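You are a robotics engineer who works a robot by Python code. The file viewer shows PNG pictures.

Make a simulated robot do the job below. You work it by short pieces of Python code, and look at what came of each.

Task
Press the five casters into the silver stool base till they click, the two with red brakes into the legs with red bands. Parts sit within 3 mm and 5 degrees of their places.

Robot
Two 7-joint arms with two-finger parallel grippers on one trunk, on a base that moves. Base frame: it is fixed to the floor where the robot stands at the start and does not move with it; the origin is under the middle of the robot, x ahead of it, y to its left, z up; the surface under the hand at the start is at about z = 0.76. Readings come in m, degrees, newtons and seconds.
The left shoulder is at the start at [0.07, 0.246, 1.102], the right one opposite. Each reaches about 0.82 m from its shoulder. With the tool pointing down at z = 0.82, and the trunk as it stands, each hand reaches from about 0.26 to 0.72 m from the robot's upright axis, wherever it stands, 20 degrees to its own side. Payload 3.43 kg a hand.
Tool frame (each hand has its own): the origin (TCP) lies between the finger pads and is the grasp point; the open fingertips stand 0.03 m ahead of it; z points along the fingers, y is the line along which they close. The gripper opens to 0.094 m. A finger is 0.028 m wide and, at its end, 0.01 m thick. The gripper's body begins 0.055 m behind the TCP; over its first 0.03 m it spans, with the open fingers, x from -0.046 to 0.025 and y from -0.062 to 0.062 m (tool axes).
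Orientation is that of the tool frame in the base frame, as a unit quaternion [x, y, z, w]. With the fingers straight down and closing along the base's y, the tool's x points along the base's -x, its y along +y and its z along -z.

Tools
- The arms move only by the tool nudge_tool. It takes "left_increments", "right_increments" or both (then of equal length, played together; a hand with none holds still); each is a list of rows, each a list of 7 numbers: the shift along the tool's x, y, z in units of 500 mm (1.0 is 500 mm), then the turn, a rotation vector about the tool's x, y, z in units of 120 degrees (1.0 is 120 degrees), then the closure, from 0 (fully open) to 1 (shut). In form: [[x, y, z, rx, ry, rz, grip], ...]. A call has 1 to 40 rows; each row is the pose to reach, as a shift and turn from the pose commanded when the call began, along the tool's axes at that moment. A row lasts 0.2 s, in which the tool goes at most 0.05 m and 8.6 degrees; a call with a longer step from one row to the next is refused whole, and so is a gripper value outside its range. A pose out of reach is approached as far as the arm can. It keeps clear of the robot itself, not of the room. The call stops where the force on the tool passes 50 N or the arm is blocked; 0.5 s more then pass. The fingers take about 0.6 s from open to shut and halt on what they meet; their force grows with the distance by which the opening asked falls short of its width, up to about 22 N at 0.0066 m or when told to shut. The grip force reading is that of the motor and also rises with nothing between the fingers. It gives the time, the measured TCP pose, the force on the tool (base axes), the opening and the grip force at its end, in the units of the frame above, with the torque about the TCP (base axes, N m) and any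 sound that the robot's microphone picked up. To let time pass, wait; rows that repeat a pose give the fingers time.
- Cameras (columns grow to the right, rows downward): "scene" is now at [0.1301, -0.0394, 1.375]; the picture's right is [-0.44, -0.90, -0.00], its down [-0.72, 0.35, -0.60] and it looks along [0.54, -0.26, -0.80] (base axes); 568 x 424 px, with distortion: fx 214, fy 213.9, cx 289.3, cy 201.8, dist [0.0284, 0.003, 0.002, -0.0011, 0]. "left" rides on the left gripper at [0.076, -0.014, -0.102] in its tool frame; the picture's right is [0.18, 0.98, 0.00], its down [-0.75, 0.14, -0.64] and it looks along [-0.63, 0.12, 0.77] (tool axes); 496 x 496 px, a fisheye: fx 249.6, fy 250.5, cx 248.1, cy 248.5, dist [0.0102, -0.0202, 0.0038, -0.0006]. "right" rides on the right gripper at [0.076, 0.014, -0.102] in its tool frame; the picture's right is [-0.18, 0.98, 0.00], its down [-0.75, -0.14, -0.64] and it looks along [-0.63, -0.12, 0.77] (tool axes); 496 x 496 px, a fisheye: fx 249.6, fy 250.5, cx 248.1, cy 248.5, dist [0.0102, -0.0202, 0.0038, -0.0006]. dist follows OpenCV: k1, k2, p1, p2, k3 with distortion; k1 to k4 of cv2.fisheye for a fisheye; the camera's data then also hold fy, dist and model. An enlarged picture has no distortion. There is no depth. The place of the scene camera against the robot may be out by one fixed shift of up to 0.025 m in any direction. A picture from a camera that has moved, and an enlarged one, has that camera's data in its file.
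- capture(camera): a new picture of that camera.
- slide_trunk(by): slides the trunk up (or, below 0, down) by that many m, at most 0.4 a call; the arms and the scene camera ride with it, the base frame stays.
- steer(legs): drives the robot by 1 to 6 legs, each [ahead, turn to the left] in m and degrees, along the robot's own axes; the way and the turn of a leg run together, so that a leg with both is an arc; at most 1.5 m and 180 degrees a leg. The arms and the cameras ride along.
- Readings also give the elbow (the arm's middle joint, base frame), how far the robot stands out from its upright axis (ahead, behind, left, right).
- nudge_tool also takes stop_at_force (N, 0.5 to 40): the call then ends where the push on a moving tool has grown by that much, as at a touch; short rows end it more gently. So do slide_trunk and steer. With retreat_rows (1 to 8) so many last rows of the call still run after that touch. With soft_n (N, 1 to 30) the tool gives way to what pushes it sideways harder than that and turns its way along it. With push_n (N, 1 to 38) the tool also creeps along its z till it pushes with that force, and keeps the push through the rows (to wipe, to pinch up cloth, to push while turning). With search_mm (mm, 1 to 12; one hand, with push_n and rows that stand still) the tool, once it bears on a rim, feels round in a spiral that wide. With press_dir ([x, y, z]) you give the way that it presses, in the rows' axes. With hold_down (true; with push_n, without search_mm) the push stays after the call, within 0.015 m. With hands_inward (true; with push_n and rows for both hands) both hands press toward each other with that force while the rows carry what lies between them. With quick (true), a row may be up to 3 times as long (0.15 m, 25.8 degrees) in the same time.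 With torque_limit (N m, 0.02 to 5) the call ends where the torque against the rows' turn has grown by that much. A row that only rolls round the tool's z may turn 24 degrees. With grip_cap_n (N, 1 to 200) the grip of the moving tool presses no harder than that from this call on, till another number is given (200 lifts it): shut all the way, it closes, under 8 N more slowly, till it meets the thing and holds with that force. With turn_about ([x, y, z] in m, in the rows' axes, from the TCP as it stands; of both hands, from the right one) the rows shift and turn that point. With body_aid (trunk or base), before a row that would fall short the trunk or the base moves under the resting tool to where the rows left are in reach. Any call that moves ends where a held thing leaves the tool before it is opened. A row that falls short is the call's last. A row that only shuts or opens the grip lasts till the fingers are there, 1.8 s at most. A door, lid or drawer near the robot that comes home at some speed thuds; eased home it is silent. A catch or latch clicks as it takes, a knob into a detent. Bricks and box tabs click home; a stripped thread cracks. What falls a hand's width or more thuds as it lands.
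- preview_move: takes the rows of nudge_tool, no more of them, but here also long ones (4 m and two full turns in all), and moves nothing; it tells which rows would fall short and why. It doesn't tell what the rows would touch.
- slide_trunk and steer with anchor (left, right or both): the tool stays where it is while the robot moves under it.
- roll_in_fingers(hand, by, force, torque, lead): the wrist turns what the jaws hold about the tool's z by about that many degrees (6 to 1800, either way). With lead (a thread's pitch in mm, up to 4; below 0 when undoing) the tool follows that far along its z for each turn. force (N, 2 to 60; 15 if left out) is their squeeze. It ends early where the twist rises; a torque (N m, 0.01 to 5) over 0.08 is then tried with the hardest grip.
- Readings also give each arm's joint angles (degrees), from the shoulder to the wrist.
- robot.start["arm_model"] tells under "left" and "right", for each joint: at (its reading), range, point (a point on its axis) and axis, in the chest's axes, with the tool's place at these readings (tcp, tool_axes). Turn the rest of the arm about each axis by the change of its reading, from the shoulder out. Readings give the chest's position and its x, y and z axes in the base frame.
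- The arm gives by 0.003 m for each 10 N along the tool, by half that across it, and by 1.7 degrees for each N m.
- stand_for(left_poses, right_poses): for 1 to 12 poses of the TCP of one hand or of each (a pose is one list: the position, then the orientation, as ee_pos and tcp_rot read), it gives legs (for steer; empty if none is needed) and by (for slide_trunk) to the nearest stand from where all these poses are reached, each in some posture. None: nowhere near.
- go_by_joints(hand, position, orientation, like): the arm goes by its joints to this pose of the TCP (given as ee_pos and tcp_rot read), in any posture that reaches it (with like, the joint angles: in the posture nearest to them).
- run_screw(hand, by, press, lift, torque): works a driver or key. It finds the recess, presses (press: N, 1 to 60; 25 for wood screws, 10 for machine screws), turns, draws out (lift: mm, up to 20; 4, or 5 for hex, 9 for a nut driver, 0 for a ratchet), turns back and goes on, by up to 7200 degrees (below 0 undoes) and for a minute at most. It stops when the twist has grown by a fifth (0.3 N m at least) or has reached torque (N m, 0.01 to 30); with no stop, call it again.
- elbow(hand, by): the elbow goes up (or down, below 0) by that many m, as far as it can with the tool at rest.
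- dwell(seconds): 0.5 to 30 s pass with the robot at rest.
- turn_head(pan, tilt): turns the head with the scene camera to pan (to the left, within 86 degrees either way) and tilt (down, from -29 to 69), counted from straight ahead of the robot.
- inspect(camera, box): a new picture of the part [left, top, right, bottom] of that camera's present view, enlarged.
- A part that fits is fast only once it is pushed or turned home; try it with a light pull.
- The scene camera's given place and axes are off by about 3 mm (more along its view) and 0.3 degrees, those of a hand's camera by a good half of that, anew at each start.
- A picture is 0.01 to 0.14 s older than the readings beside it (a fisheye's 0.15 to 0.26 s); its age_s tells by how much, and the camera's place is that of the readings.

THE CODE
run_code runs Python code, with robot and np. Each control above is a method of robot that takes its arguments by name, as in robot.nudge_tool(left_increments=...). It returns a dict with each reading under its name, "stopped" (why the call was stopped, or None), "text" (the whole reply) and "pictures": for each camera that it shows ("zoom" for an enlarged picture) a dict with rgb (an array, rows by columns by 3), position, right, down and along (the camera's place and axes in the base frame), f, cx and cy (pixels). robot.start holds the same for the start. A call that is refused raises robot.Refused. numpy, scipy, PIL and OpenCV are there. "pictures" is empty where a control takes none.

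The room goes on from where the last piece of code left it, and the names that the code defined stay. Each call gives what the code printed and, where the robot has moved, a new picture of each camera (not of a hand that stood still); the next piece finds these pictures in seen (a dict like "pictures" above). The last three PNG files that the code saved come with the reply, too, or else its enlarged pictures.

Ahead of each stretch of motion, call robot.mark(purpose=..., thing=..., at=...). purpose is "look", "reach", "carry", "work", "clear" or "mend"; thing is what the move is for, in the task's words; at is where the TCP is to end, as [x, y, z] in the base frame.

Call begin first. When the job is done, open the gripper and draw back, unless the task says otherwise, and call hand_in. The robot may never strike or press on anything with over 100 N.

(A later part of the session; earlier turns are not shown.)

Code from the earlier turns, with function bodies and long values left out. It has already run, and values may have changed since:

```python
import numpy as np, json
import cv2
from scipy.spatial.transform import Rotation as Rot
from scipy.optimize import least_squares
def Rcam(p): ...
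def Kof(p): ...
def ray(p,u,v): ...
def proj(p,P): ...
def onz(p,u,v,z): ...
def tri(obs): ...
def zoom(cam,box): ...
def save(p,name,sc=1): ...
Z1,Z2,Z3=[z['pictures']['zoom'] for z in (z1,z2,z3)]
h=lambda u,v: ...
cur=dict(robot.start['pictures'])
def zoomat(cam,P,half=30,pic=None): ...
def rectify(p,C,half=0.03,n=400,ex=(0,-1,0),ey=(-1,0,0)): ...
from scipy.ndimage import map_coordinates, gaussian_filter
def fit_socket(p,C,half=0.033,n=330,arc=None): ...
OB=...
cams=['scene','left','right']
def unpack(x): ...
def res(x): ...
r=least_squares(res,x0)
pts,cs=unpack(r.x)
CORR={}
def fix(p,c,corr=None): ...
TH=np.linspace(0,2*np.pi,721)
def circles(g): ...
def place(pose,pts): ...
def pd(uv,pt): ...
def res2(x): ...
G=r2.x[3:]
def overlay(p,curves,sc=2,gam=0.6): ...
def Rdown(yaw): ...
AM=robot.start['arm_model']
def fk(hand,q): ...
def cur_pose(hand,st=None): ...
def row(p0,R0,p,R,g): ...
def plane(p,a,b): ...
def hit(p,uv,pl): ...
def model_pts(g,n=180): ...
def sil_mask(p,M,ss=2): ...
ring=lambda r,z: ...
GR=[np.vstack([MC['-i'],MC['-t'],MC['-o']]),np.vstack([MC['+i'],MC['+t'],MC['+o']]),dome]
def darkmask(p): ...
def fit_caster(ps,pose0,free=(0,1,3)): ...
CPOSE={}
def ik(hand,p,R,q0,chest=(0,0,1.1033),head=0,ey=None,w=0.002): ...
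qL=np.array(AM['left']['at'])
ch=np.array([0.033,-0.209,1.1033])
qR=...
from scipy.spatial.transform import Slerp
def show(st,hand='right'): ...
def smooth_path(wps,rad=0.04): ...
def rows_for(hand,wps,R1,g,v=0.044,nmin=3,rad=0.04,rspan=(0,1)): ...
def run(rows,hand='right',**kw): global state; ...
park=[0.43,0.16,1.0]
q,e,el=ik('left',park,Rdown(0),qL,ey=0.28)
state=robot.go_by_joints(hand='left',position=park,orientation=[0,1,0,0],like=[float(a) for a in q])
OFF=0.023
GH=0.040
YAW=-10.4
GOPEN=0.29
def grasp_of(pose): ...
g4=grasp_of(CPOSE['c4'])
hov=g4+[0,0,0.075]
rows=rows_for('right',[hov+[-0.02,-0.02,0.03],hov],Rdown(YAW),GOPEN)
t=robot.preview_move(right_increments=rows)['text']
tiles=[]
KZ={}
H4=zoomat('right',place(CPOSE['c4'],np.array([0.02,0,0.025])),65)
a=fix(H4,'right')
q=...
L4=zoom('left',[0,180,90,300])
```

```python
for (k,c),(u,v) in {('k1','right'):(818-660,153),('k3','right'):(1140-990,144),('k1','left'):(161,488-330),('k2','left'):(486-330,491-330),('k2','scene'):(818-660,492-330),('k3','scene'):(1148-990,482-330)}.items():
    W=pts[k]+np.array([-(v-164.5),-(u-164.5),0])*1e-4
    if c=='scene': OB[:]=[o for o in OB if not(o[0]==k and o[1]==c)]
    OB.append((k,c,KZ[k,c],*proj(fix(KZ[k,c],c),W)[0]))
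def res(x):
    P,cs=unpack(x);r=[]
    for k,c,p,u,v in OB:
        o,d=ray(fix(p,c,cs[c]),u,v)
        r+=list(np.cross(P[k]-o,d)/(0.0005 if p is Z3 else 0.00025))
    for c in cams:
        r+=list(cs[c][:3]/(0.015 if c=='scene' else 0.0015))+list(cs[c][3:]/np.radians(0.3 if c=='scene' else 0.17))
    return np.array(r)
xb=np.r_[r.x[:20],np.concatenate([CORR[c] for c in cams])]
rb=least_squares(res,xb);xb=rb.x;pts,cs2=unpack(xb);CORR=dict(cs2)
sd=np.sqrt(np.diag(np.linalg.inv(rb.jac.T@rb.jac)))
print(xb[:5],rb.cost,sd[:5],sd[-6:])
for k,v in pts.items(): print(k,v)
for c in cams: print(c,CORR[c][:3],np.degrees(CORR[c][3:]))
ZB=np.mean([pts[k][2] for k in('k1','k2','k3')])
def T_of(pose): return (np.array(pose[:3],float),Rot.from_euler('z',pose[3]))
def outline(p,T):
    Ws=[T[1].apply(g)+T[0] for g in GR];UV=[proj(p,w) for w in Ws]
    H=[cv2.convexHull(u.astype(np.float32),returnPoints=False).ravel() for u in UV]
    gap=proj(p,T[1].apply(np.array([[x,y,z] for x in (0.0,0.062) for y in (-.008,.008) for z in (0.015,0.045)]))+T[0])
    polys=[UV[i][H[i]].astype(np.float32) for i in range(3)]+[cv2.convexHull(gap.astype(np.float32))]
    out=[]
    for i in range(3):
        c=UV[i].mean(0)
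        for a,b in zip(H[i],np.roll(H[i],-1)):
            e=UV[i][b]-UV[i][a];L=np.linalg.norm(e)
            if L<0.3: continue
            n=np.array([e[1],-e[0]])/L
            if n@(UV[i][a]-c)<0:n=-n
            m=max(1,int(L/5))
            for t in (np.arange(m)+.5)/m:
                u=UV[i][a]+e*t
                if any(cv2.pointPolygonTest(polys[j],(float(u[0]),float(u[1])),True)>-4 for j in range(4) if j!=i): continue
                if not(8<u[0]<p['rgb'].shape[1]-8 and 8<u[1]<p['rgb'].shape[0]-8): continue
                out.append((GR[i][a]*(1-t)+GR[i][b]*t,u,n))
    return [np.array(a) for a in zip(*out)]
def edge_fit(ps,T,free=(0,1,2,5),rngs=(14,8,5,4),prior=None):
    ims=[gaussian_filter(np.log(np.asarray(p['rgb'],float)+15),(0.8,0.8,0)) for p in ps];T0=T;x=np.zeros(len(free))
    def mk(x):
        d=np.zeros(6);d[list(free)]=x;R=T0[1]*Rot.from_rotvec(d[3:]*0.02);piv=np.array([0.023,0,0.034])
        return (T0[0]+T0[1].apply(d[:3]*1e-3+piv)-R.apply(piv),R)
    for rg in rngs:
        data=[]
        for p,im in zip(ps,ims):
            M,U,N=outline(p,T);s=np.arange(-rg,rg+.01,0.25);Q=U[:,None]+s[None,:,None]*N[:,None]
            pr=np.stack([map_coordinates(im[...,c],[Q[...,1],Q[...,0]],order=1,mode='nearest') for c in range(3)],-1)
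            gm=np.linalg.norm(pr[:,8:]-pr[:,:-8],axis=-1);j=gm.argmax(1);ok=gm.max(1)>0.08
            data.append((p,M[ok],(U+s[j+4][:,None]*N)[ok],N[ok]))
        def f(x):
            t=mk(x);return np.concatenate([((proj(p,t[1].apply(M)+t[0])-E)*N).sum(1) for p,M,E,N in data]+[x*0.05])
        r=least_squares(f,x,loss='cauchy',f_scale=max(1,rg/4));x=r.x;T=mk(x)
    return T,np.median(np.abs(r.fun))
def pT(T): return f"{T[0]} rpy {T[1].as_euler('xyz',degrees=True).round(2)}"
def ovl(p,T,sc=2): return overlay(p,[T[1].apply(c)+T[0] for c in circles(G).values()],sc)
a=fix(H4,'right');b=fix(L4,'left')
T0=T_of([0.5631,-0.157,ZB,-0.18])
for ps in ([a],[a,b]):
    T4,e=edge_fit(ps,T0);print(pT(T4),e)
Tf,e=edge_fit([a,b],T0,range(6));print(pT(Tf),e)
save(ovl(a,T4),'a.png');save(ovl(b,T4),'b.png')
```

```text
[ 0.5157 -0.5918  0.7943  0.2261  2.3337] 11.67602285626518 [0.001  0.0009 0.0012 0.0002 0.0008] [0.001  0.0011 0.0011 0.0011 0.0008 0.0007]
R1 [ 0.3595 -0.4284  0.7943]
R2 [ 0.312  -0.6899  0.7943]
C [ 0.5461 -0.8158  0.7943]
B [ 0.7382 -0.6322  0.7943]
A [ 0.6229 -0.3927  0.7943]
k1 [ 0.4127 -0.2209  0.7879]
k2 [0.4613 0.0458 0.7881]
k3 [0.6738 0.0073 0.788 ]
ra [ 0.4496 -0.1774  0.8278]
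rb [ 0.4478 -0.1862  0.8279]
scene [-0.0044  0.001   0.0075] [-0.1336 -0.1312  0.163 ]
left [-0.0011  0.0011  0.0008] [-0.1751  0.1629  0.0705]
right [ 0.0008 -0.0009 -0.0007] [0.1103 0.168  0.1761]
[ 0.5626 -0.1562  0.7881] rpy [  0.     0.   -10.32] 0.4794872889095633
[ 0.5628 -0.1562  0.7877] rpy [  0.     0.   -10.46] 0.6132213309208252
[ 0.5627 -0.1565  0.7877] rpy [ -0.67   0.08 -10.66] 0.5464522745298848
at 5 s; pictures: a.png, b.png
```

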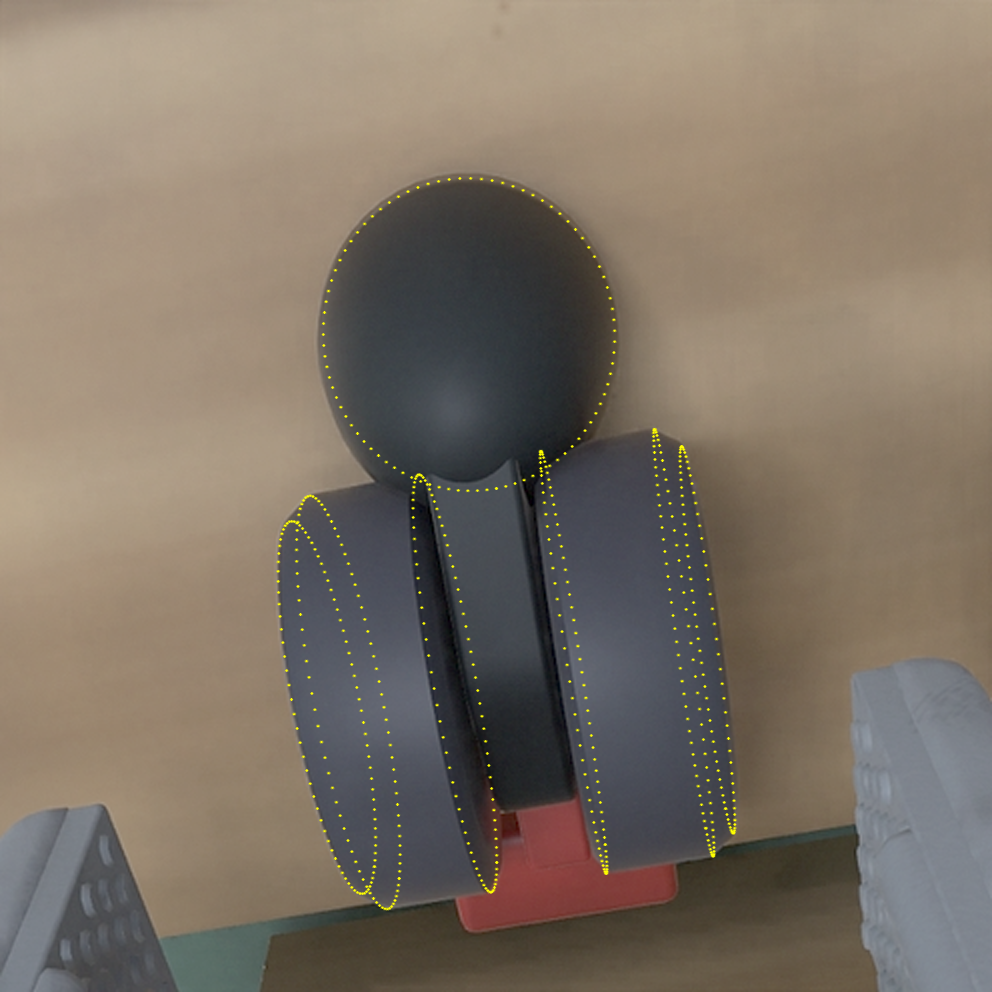

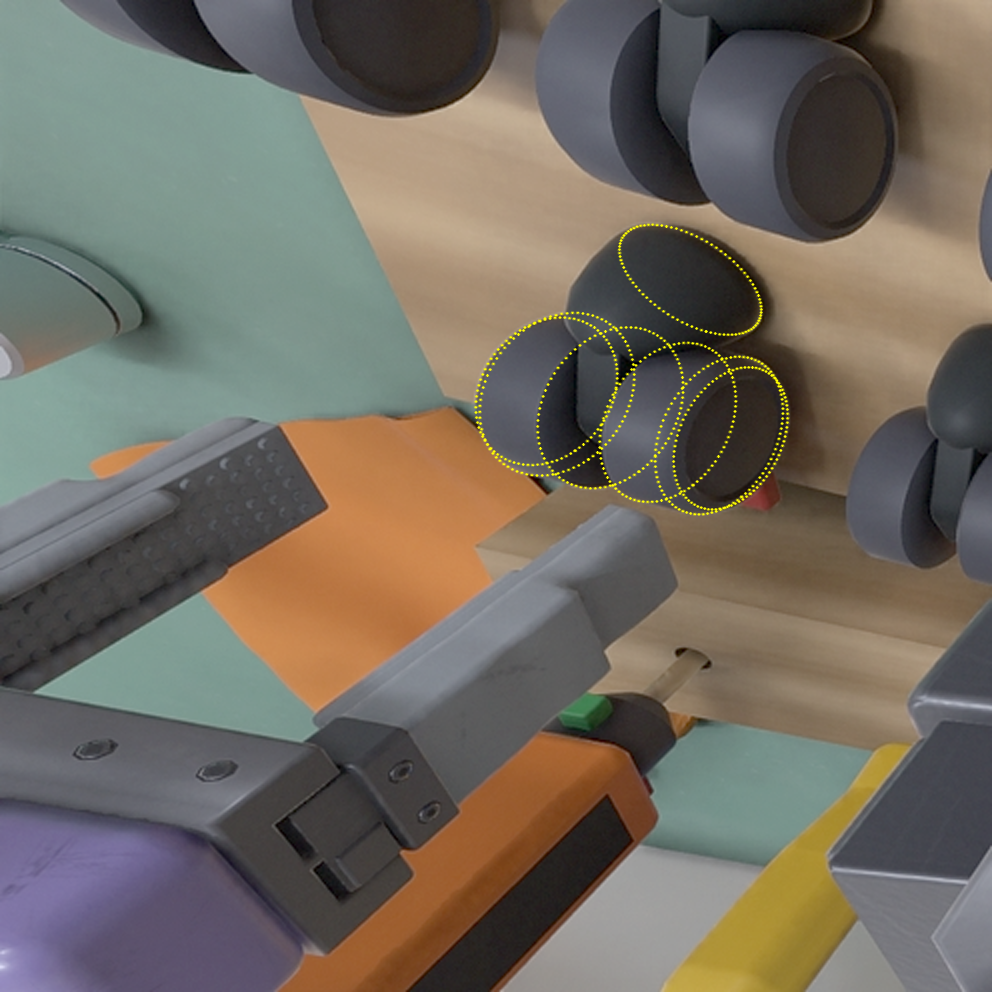

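```python
def grip_rows(T):
    g=T[1].apply([OFF,0,GH])+T[0];yaw=T[1].as_euler('xyz',degrees=True)[2]
    rows=rows_for('right',[g],Rdown(yaw),GOPEN,v=0.022)
    rows+=[rows[-1][:6]+[GOPEN],rows[-1][:6]+[1.0]]
    return g,rows
T4=T_of([0.5627,-0.1562,0.788,np.radians(-10.4)])
g,rows=grip_rows(T4)
robot.mark(purpose='reach',thing='first caster with red brake',at=[float(a) for a in g])
run(rows);print(g)
def inhand(T,st=None):
    p,R=cur_pose('right',st);return (R.inv().apply(T[0]-p),R.inv()*T[1])
def world(Th,st=None):
    p,R=cur_pose('right',st);return (R.apply(Th[0])+p,R*Th[1])
HB=[135,60,365,290]
G4=zoom('right',HB);a=fix(G4,'right');save(ovl(a,T4),'a.png')
L4b=zoom('left',[0,180,90,300]);save(ovl(fix(L4b,'left'),T4),'b.png')
st_g4=state
```

```text
{'stopped': None, 'time_s': 7.7, 'left_mean force': [-0.1, -0.08, 0.0], 'right_ee_pos': [0.5847, -0.1595, 0.8265], 'right_tcp_rot': [0.091, 0.996, -0.001, 0.001], 'right_force': [0.5, -0.7, 0.3], 'right_mean force': [0.16, 0.1, 0.24], 'right_torque': [-0.01, 0.0, 0.0], 'right_width': 0.0518, 'right_grip_force': 21.7, 'right_joint angles': [87.8, 31.1, 79.1, 76.2, -61.3, -92.9, 83.4], 'right_elbow': [0.3299, -0.3729, 1.0906], "right joints allow a turn about the tool's z of": [150.0, -260.0], 'chest position': [0.0007, 0.0007, 1.1031]}
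[ 0.5853 -0.1604  0.828 ]
at 8 s; pictures: scene, right, a.png, b.png
```

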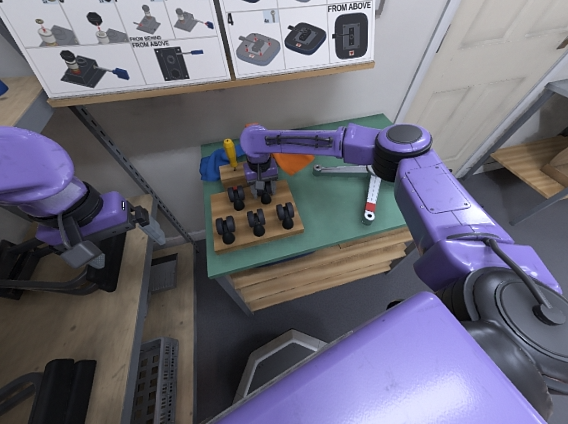

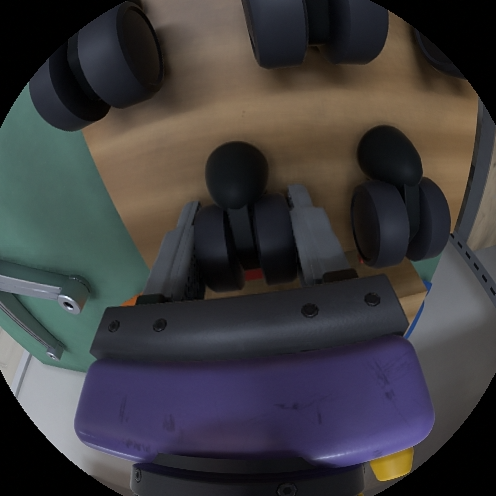

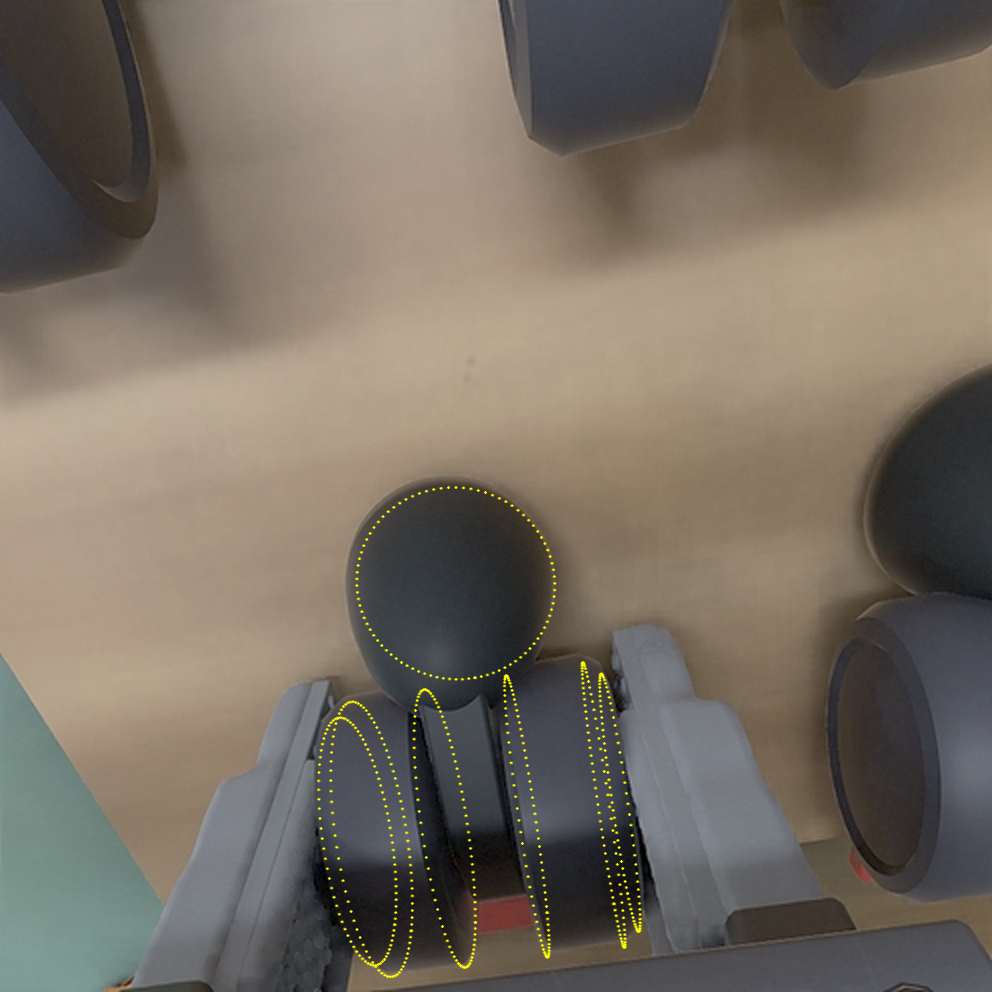

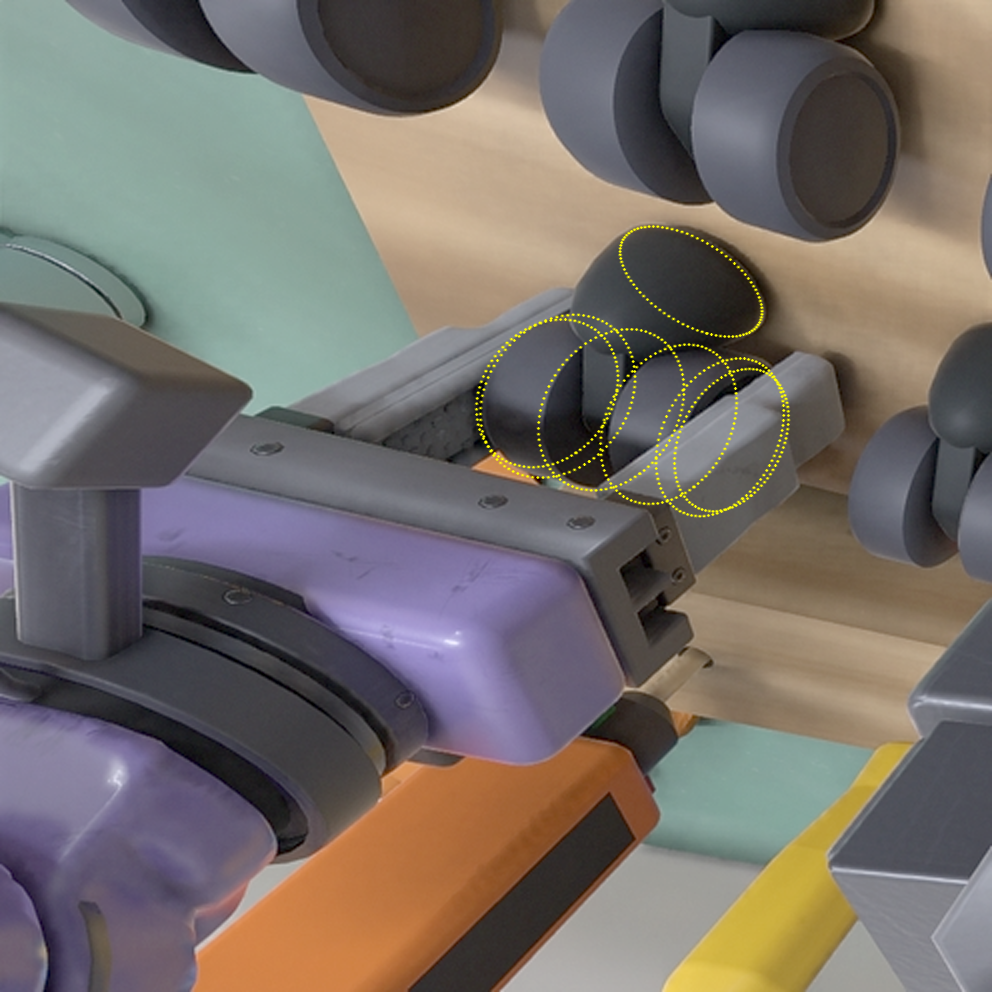

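```python
a=fix(G4,'right')
for fr in ((0,1,2,5),range(6)):
    Tg,e=edge_fit([a],T4,fr,rngs=(6,4,3));print(pT(Tg),e,'in hand',inhand(Tg)[0])
p0,R0=cur_pose('right')
tgt=pts['R1']+Rot.from_euler('z',YAW,degrees=True).apply([OFF,0,GH])
robot.mark(purpose='carry',thing='first caster with red brake',at=[float(a) for a in tgt])
run(rows_for('right',[p0+[0,0,0.075]],R0,1.0,v=0.022))
cur['right']=robot.capture(camera='right')['pictures']['right']
U4=zoom('right',HB);UL=zoom('left',[0,180,90,300]);US=zoomat('scene',[0.563,-0.156,0.83],22)
save(U4,'a.png',2);save(UL,'b.png',2);save(US,'c.png',2);st_u4=state
```

```text
[ 0.5609 -0.1567  0.7881] rpy [ 0.    0.   -8.78] 0.791680552075982 in hand [ 0.024  -0.0015  0.0383]
[ 0.562  -0.1575  0.7869] rpy [ -2.51  -4.12 -11.09] 0.7581728199904821 in hand [ 0.0228 -0.0021  0.0396]
{'stopped': None, 'time_s': 9.4, 'right_ee_pos': [0.583, -0.1619, 0.9023], 'right_tcp_rot': [0.091, 0.996, -0.001, 0.001], 'right_force': [-0.1, -0.8, -0.7], 'right_torque': [0.02, 0.01, 0.03], 'right_width': 0.0518, 'right_grip_force': 22.0, 'right_joint angles': [95.6, 32.7, 80.2, 78.8, -52.6, -101.5, 87.3], 'right_elbow': [0.3311, -0.3759, 1.1237], "right joints allow a turn about the tool's z of": [140.0, -280.0], 'chest position': [-0.0006, -0.0001, 1.1029]}
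at 9 s; pictures: scene, right, a.png, b.png, c.png
```

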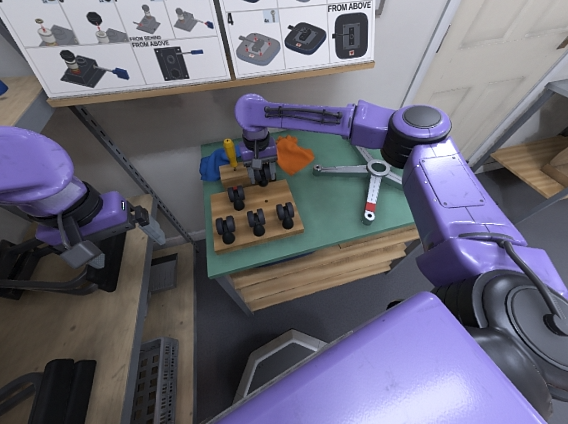

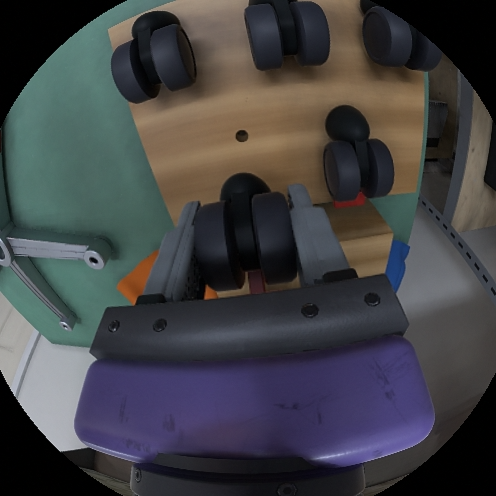

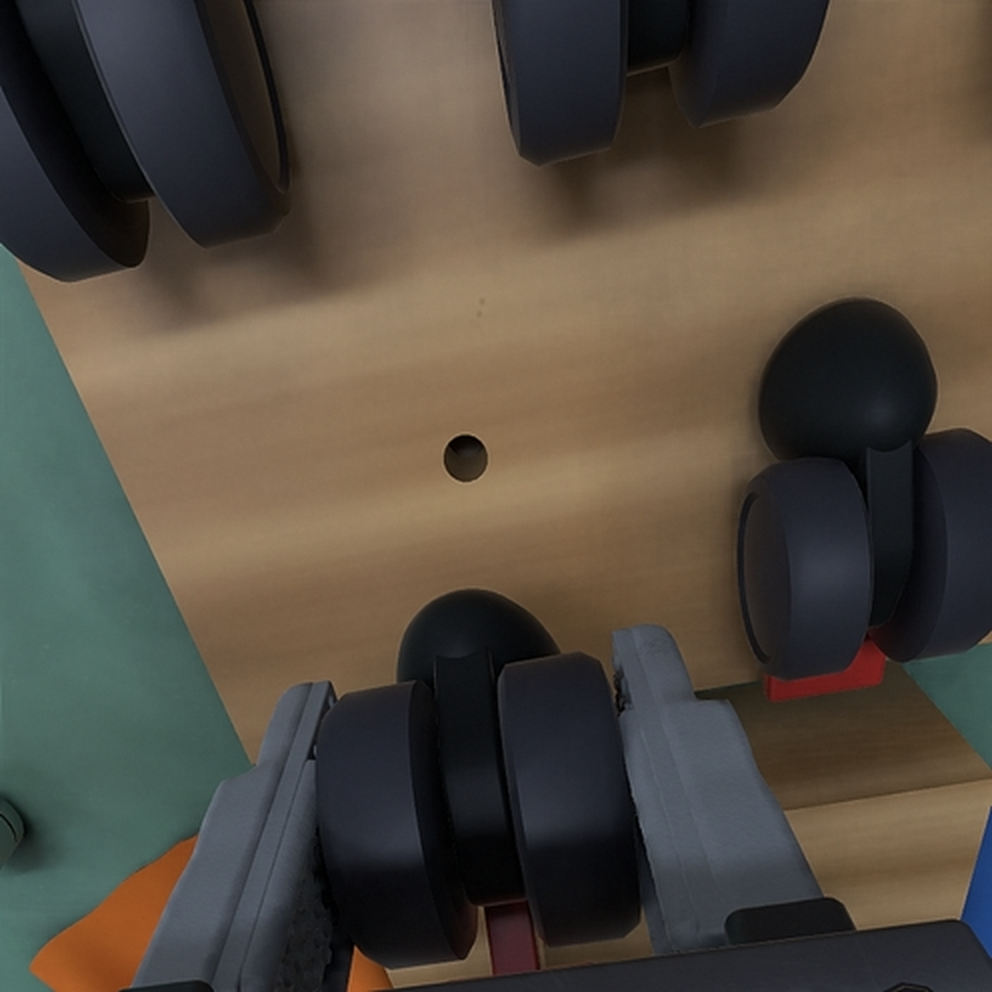

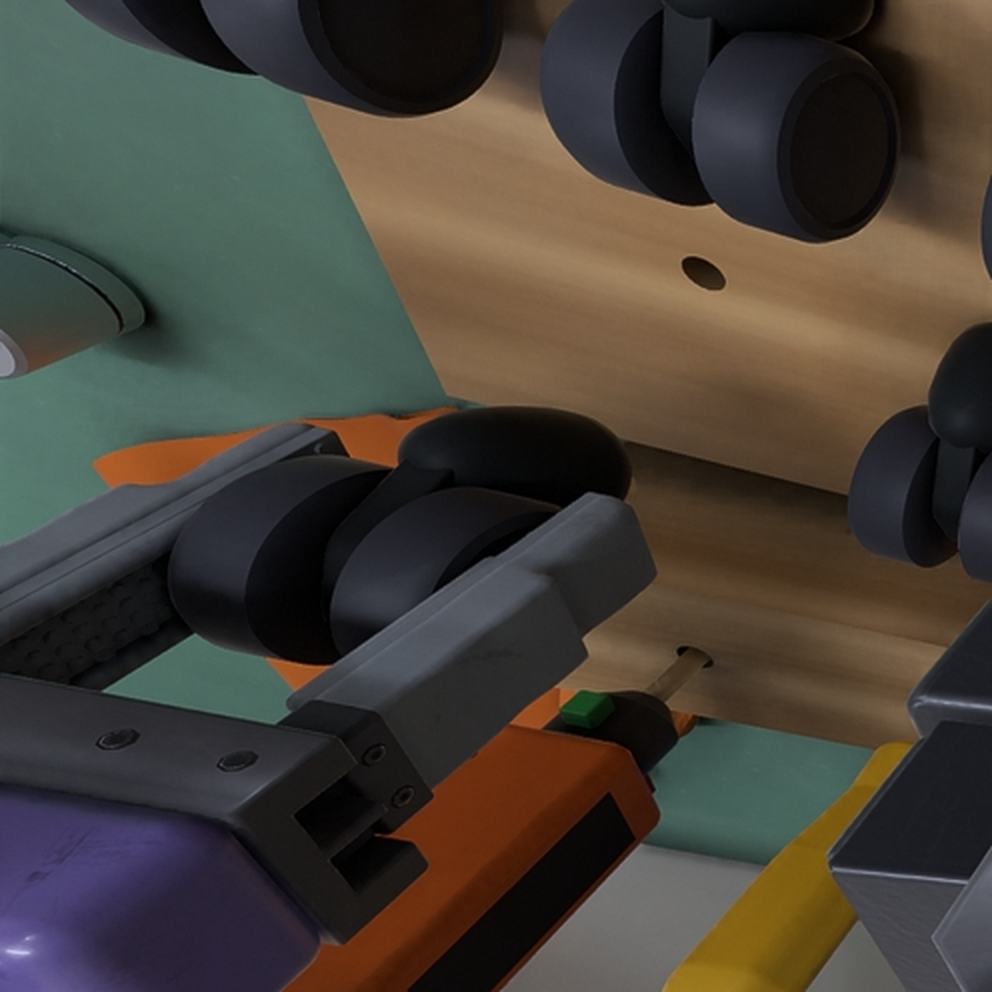

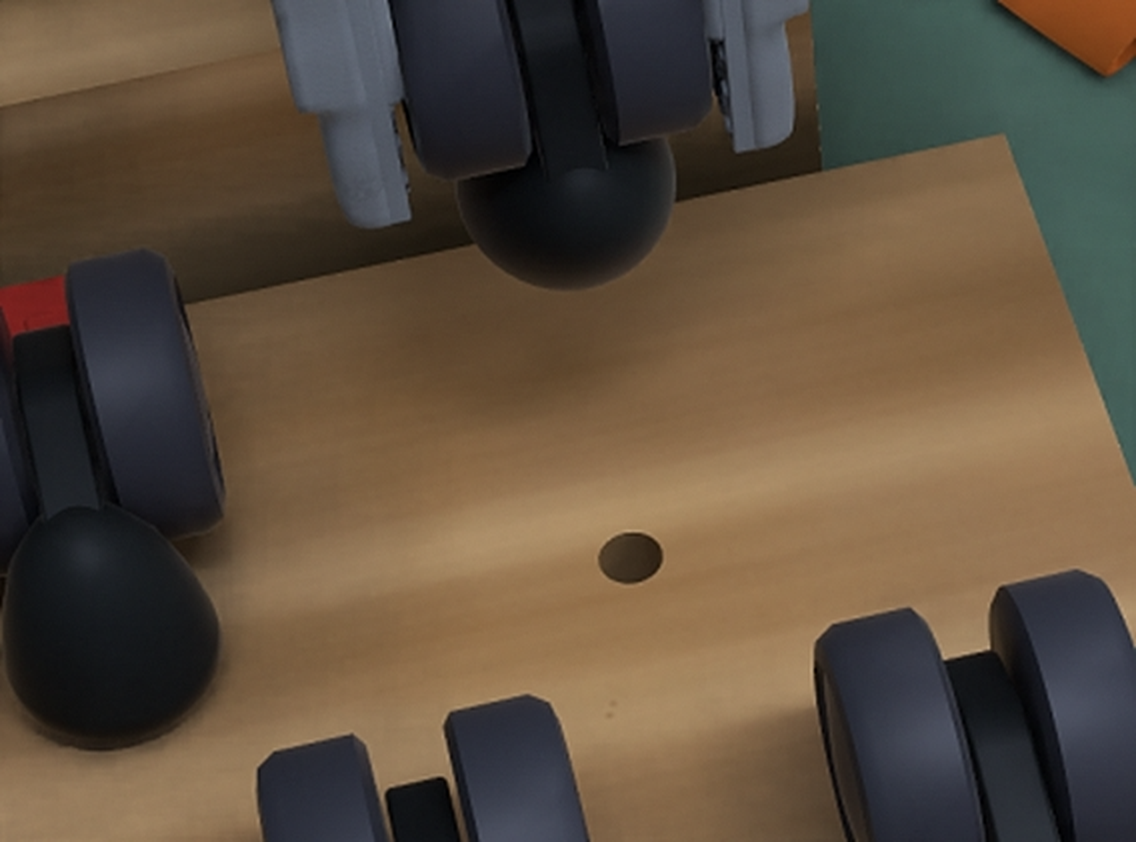

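```python
a,b,c_=fix(U4,'right'),fix(UL,'left'),fix(US,'scene')
hole,e=tri([(a,*h(465.5,458)),(b,*h(703.5,273)),(c_,*h(630.5,557.5))]);print('hole',hole,e)
print('by right',onz(a,*h(465.5,458),0.788),'dia',np.linalg.norm(onz(a,*h(443.5,458),0.788)-onz(a,*h(487.5,458),0.788)))
# rib/dome junction corners now
J1,e1=tri([(a,*h(491,647)),(b,*h(452,470)),(c_,*h(547,180))]);J2,e2=tri([(a,*h(436,658)),(b,*h(402,463)),(c_,*h(608,169))]);print(J1,e1,J2,e2)
Th=inhand(T4,st_g4);Tw=world(Th,st_u4);AX=np.array([G[0],0,G[1]])
for J in (J1,J2):
    j=Tw[1].inv().apply(J-Tw[0])-AX;print(j,np.degrees(np.arctan2(j[2],-j[0])),np.hypot(j[0],j[2]))
h4,l4=fix(H4,'right'),fix(L4,'left')
for o in ([(h4,*h(516,460)),(l4,*h(620,351))],[(h4,*h(428,475)),(l4,*h(579,346))]):
    J,e=tri(o);j=T4[1].inv().apply(J-T4[0])-AX;print('before',j,np.degrees(np.arctan2(j[2],-j[0])),np.hypot(j[0],j[2]),e)
def swung(T,th):
    R=T[1]*Rot.from_euler('y',-th,degrees=True);return (T[0]+T[1].apply(AX)-R.apply(AX),R)
fr=lambda r,z:np.c_[r*np.cos(TH),r*np.sin(TH),np.full_like(TH,z)]
def ovl2(p,T,L=0.022,sc=2): return overlay(p,[T[1].apply(c)+T[0] for c in list(circles(G).values())+[fr(0.005,-L)[::3]]],sc)
Ts=swung(Tw,35)
US2=zoomat('scene',[0.58,-0.16,0.88],22)
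save(ovl2(a,Ts),'a.png');save(ovl2(b,Ts),'b.png');save(ovl2(fix(US2,'scene'),Ts),'c.png')
```

```text
hole [ 0.5608 -0.1558  0.7891] [0.0010341233912743342, 0.0008051139649100467, 0.0006836585157725947]
by right [ 0.5601 -0.1562  0.788 ] dia 0.011381769107939166
[ 0.5701 -0.1538  0.8795] [0.0009051607677402259, 0.00047181064241554423, 0.0009343782840537146] [ 0.5685 -0.1634  0.8799] [0.0009973325895915098, 0.0009965026817721216, 0.0005558415389232766]
[-0.0232  0.0064 -0.0183] -38.18493011045224 0.029546877186637215
[-0.0231 -0.0034 -0.0179] -37.77185811474753 0.02917371721272131
before [-0.0276  0.0047  0.0049] 10.091741564637818 0.02806327096500363 [0.000431578934063672, 0.0004315789340636785]
before [-0.0277 -0.0044  0.0064] 13.107505054671492 0.02840555886143193 [0.0003527919060663491, 0.0003527919060664001]
at 9 s; pictures: a.png, b.png, c.png
```

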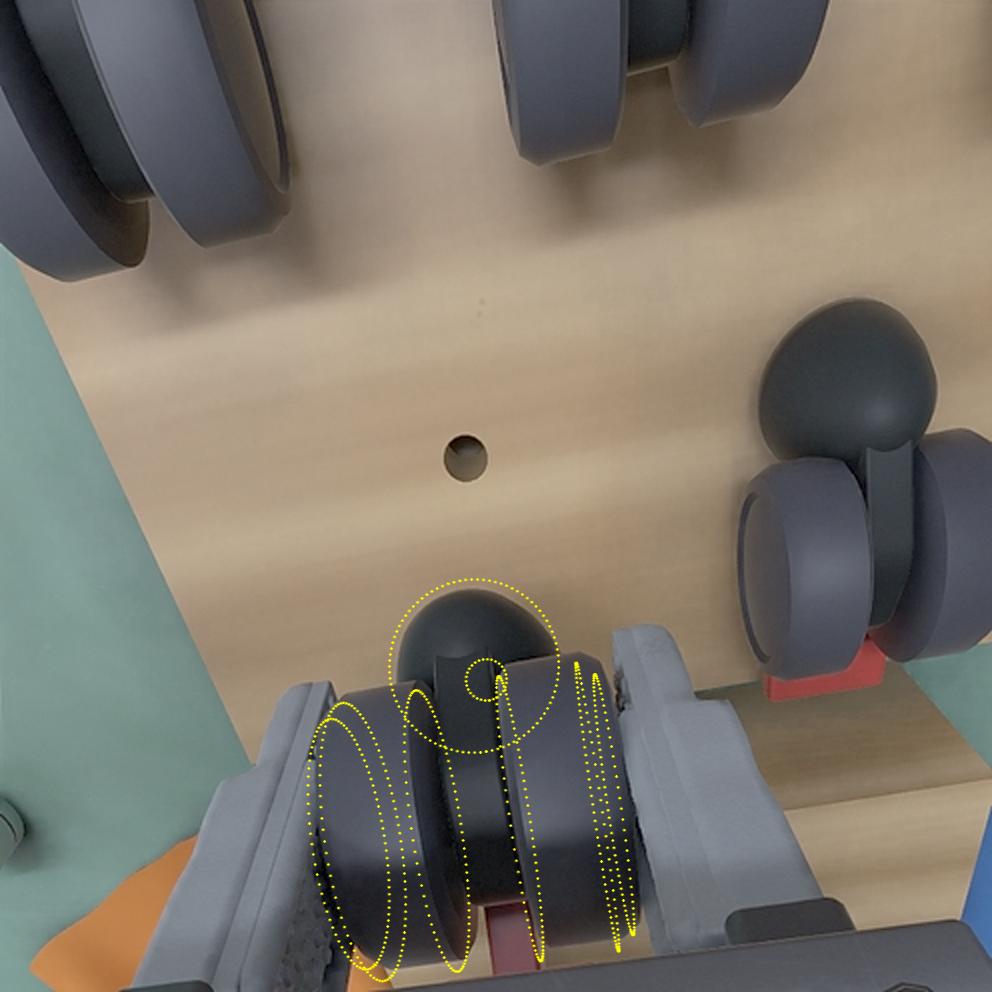

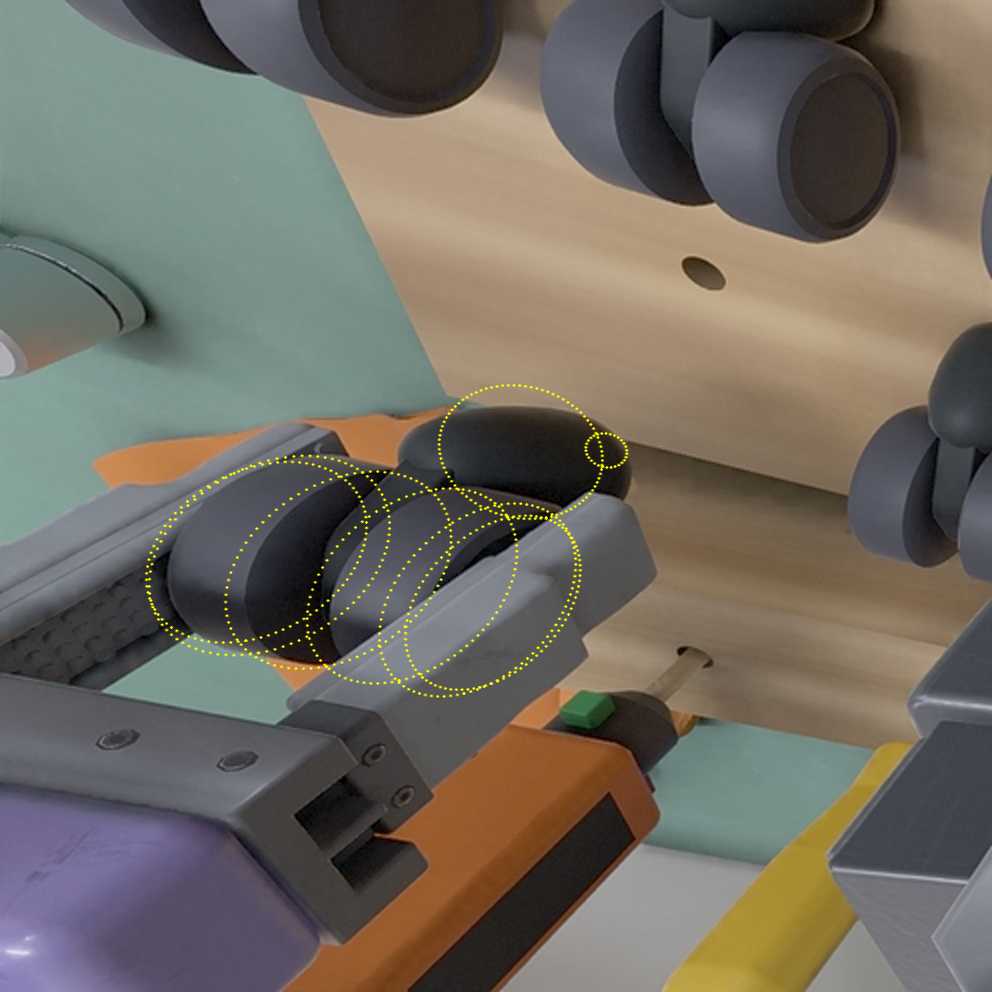

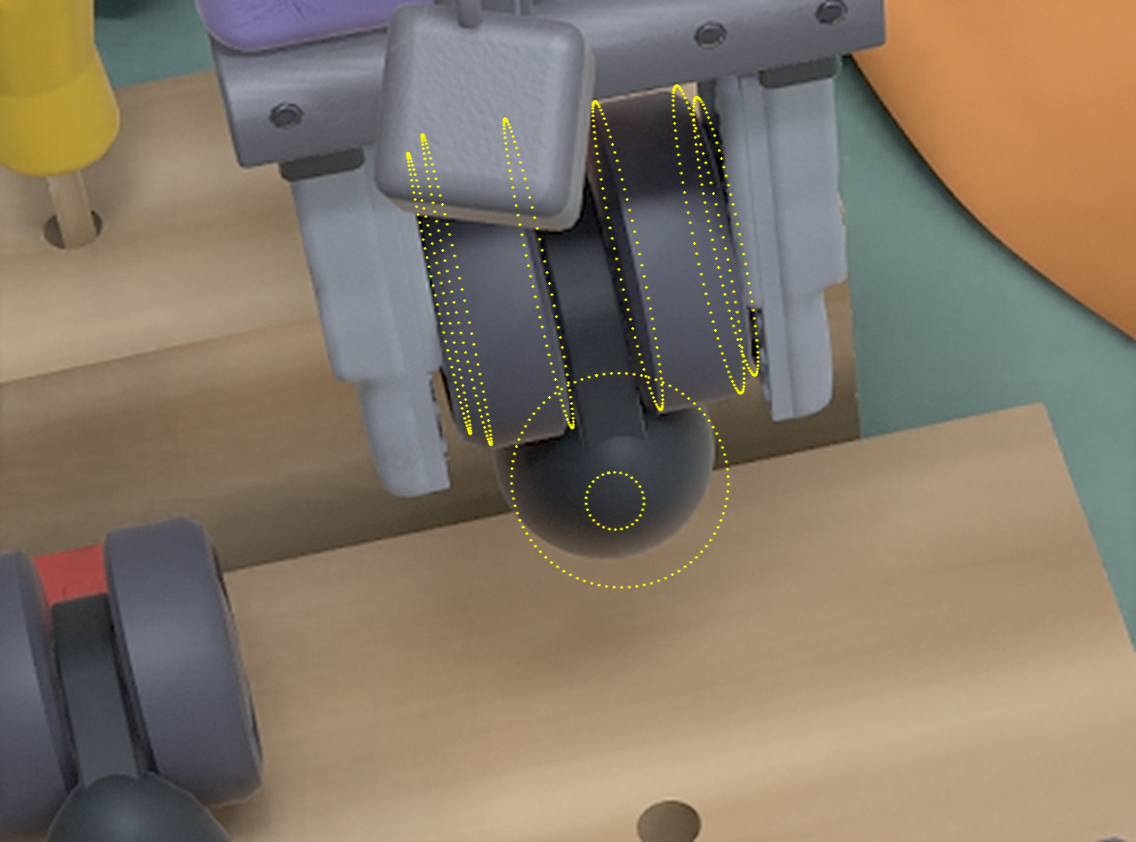

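```python
Y1=35.0;ex=np.array([np.cos(np.radians(Y1)),np.sin(np.radians(Y1)),0]);ey=np.array([-ex[1],ex[0],0])
hov=pts['R1']-0.029*ex;hov[2]=0.885
rows=rows_for('right',[[0.54,-0.30,0.915],hov],Rdown(Y1),1.0,v=0.03,rad=0.1,rspan=(0.25,1))
t=robot.preview_move(right_increments=rows)['text'];print(t,len(rows))
assert t.startswith('every row')
robot.mark(purpose='carry',thing='first caster with red brake',at=[float(a) for a in hov])
run(rows)
def snap():
    cur['right']=robot.capture(camera='right')['pictures']['right'];cur['scene']=robot.capture(camera='scene')['pictures']['scene']
snap()
Pa=zoom('right',HB);Pb=zoomat('scene',pts['R1']+[0,0,0.03]-0.01*ex,22)
save(overlay(Pa,[]),'a.png');save(overlay(Pb,[]),'b.png')
```

```text
every row is in reach 20
{'stopped': 'stopped in row 12 (right hand): the held thing left the tool; the commanded pose is now the measured one', 'time_s': 12.1, 'right_ee_pos': [0.4693, -0.3467, 0.9035], 'right_tcp_rot': [-0.084, 0.996, 0.003, 0.003], 'right_force': [-0.1, -0.2, -0.1], 'right_torque': [-0.01, 0.02, 0.02], 'right_width': 0.0, 'right_grip_force': 17.1, 'right_joint angles': [96.2, 73.9, 81.5, 109.1, -56.1, -104.8, 58.4], 'right_elbow': [0.1793, -0.5169, 1.1107], "right joints allow a turn about the tool's z of": [110.0, -230.0], 'chest position': [-0.0009, -0.0003, 1.1039], 'stopped in row 12 (right hand)': 'the held thing left the tool; the commanded pose is now the measured one'}
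at 13 s; pictures: scene, right, a.png, b.png
```

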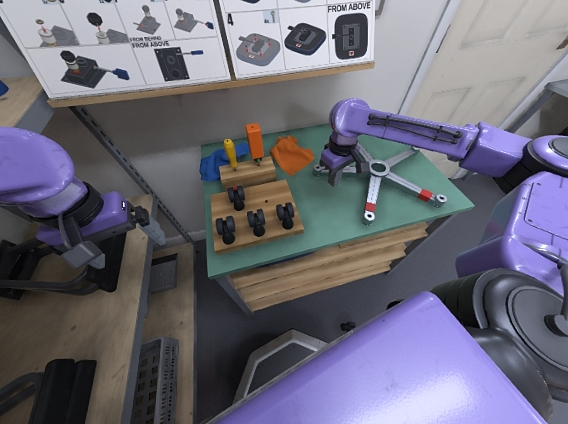

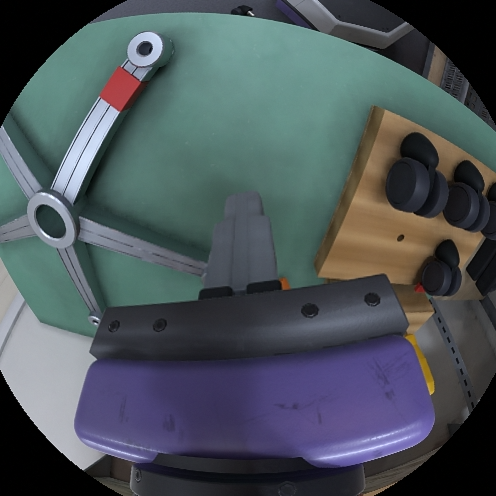

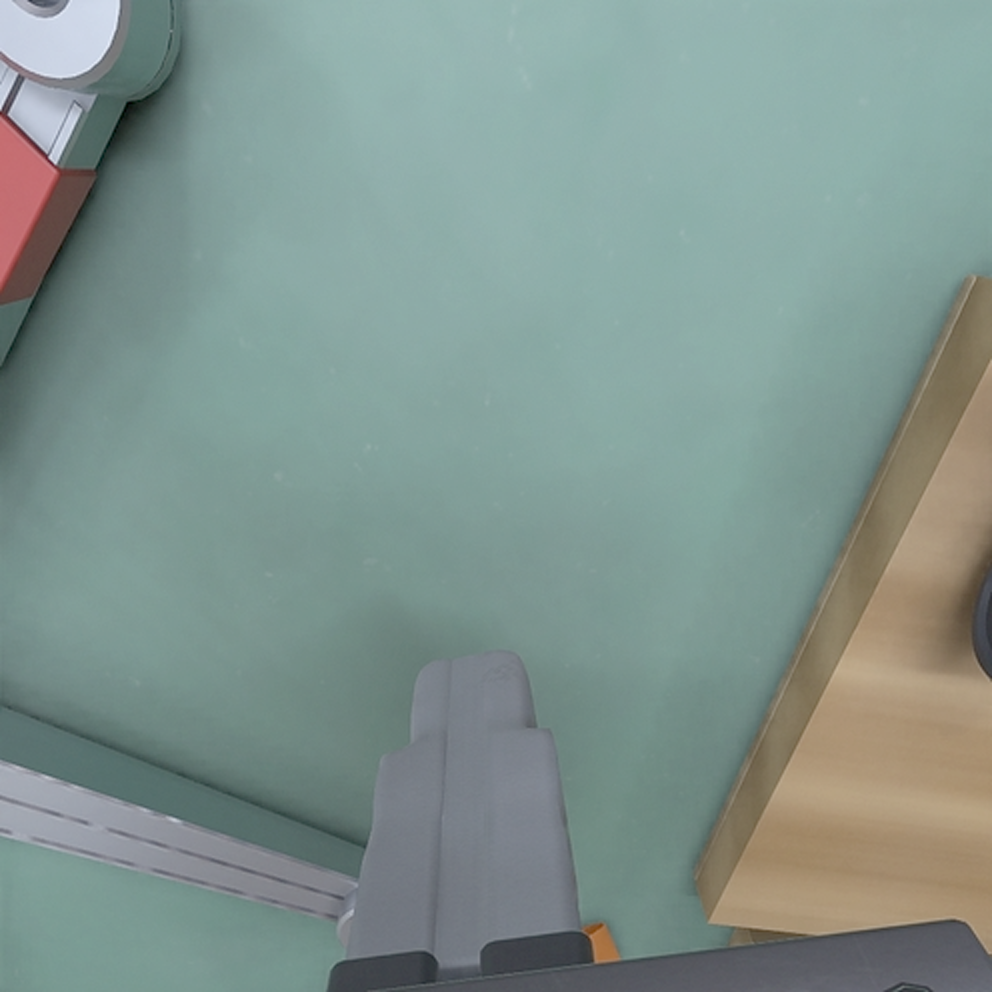

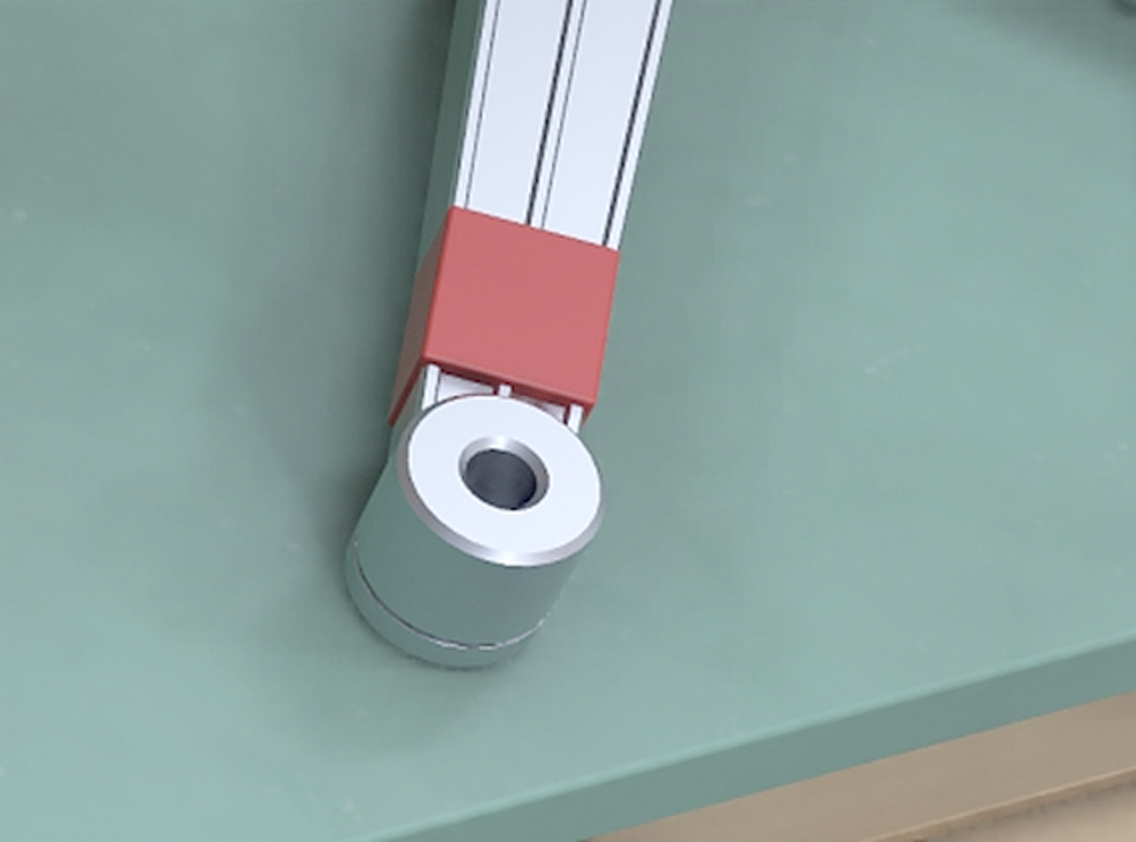

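```python
print(state['text'])
state=robot.dwell(seconds=1.0);show(state)
snap()
save(cur['scene'],'a.png',2)
Fs=zoom('scene',[327,306,367,346]);Fr=zoom('right',[220,0,265,35])
save(overlay(Fs,[]),'b.png');save(overlay(Fr,[]),'c.png')
print(onz(fix(cur['scene'],'scene'),347,326,0.025))
```

```text
time_s: 12.1
left_ee_pos: [0.4293, 0.1594, 1.0003]
left_tcp_rot: [0.003, 1.0, 0.001, 0.002]
left_force: [0.6, -0.4, -0.6]
left_torque: [-0.01, 0.01, 0.0]
left_width: 0.094
left_grip_force: 0.0
left_joint angles: [164.2, 8.9, 19.5, 116.7, -0.8, -61.0, 43.8]
left_elbow: [0.1742, 0.2813, 1.3734]
right_ee_pos: [0.4693, -0.3467, 0.9035]
right_tcp_rot: [-0.084, 0.996, 0.003, 0.003]
right_force: [-0.1, -0.2, -0.1]
right_torque: [-0.01, 0.02, 0.02]
right_width: 0.0
right_grip_force: 17.1
right_joint angles: [96.2, 73.9, 81.5, 109.1, -56.1, -104.8, 58.4]
right_elbow: [0.1793, -0.5169, 1.1107]
right joints allow a turn about the tool's z of: [110.0, -230.0]
trunk travel left (down, up): [-0.684, 0.156]
robot x, y, heading: [-0.0026, -0.0008, -0.0]
stands out: [0.525, 0.272, 0.343, 0.584]
chest position: [-0.0009, -0.0003, 1.1039]
chest axes: [[1.0, 0.0, 0.0002], [0.0, 1.0, 0.0003], [-0.0002, -0.0003, 1.0]]
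head pan, tilt: [-26.0, 53.1]
stopped in row 12 (right hand): the held thing left the tool; the commanded pose is now the measured one
{'stopped': None, 'time_s': 14.4, 'left_mean force': [-0.23, 0.35, -0.04], 'right_ee_pos': [0.4698, -0.3466, 0.9034], 'right_tcp_rot': [-0.084, 0.996, 0.003, 0.002], 'right_force': [-0.3, 0.8, 0.8], 'right_mean force': [-0.02, 0.1, -0.15], 'right_torque': [0.0, 0.0, -0.01], 'right_width': 0.0, 'right_grip_force': 17.4, 'right_joint angles': [96.2, 73.8, 81.5, 109.0, -56.0, -105.0, 58.6], 'right_elbow': [0.1793, -0.5153, 1.1111], 'chest position': [-0.0007, -0.0001, 1.1039]}
[ 0.1467 -0.3855  0.025 ]
at 14 s; pictures: scene, a.png, b.png, c.png
```

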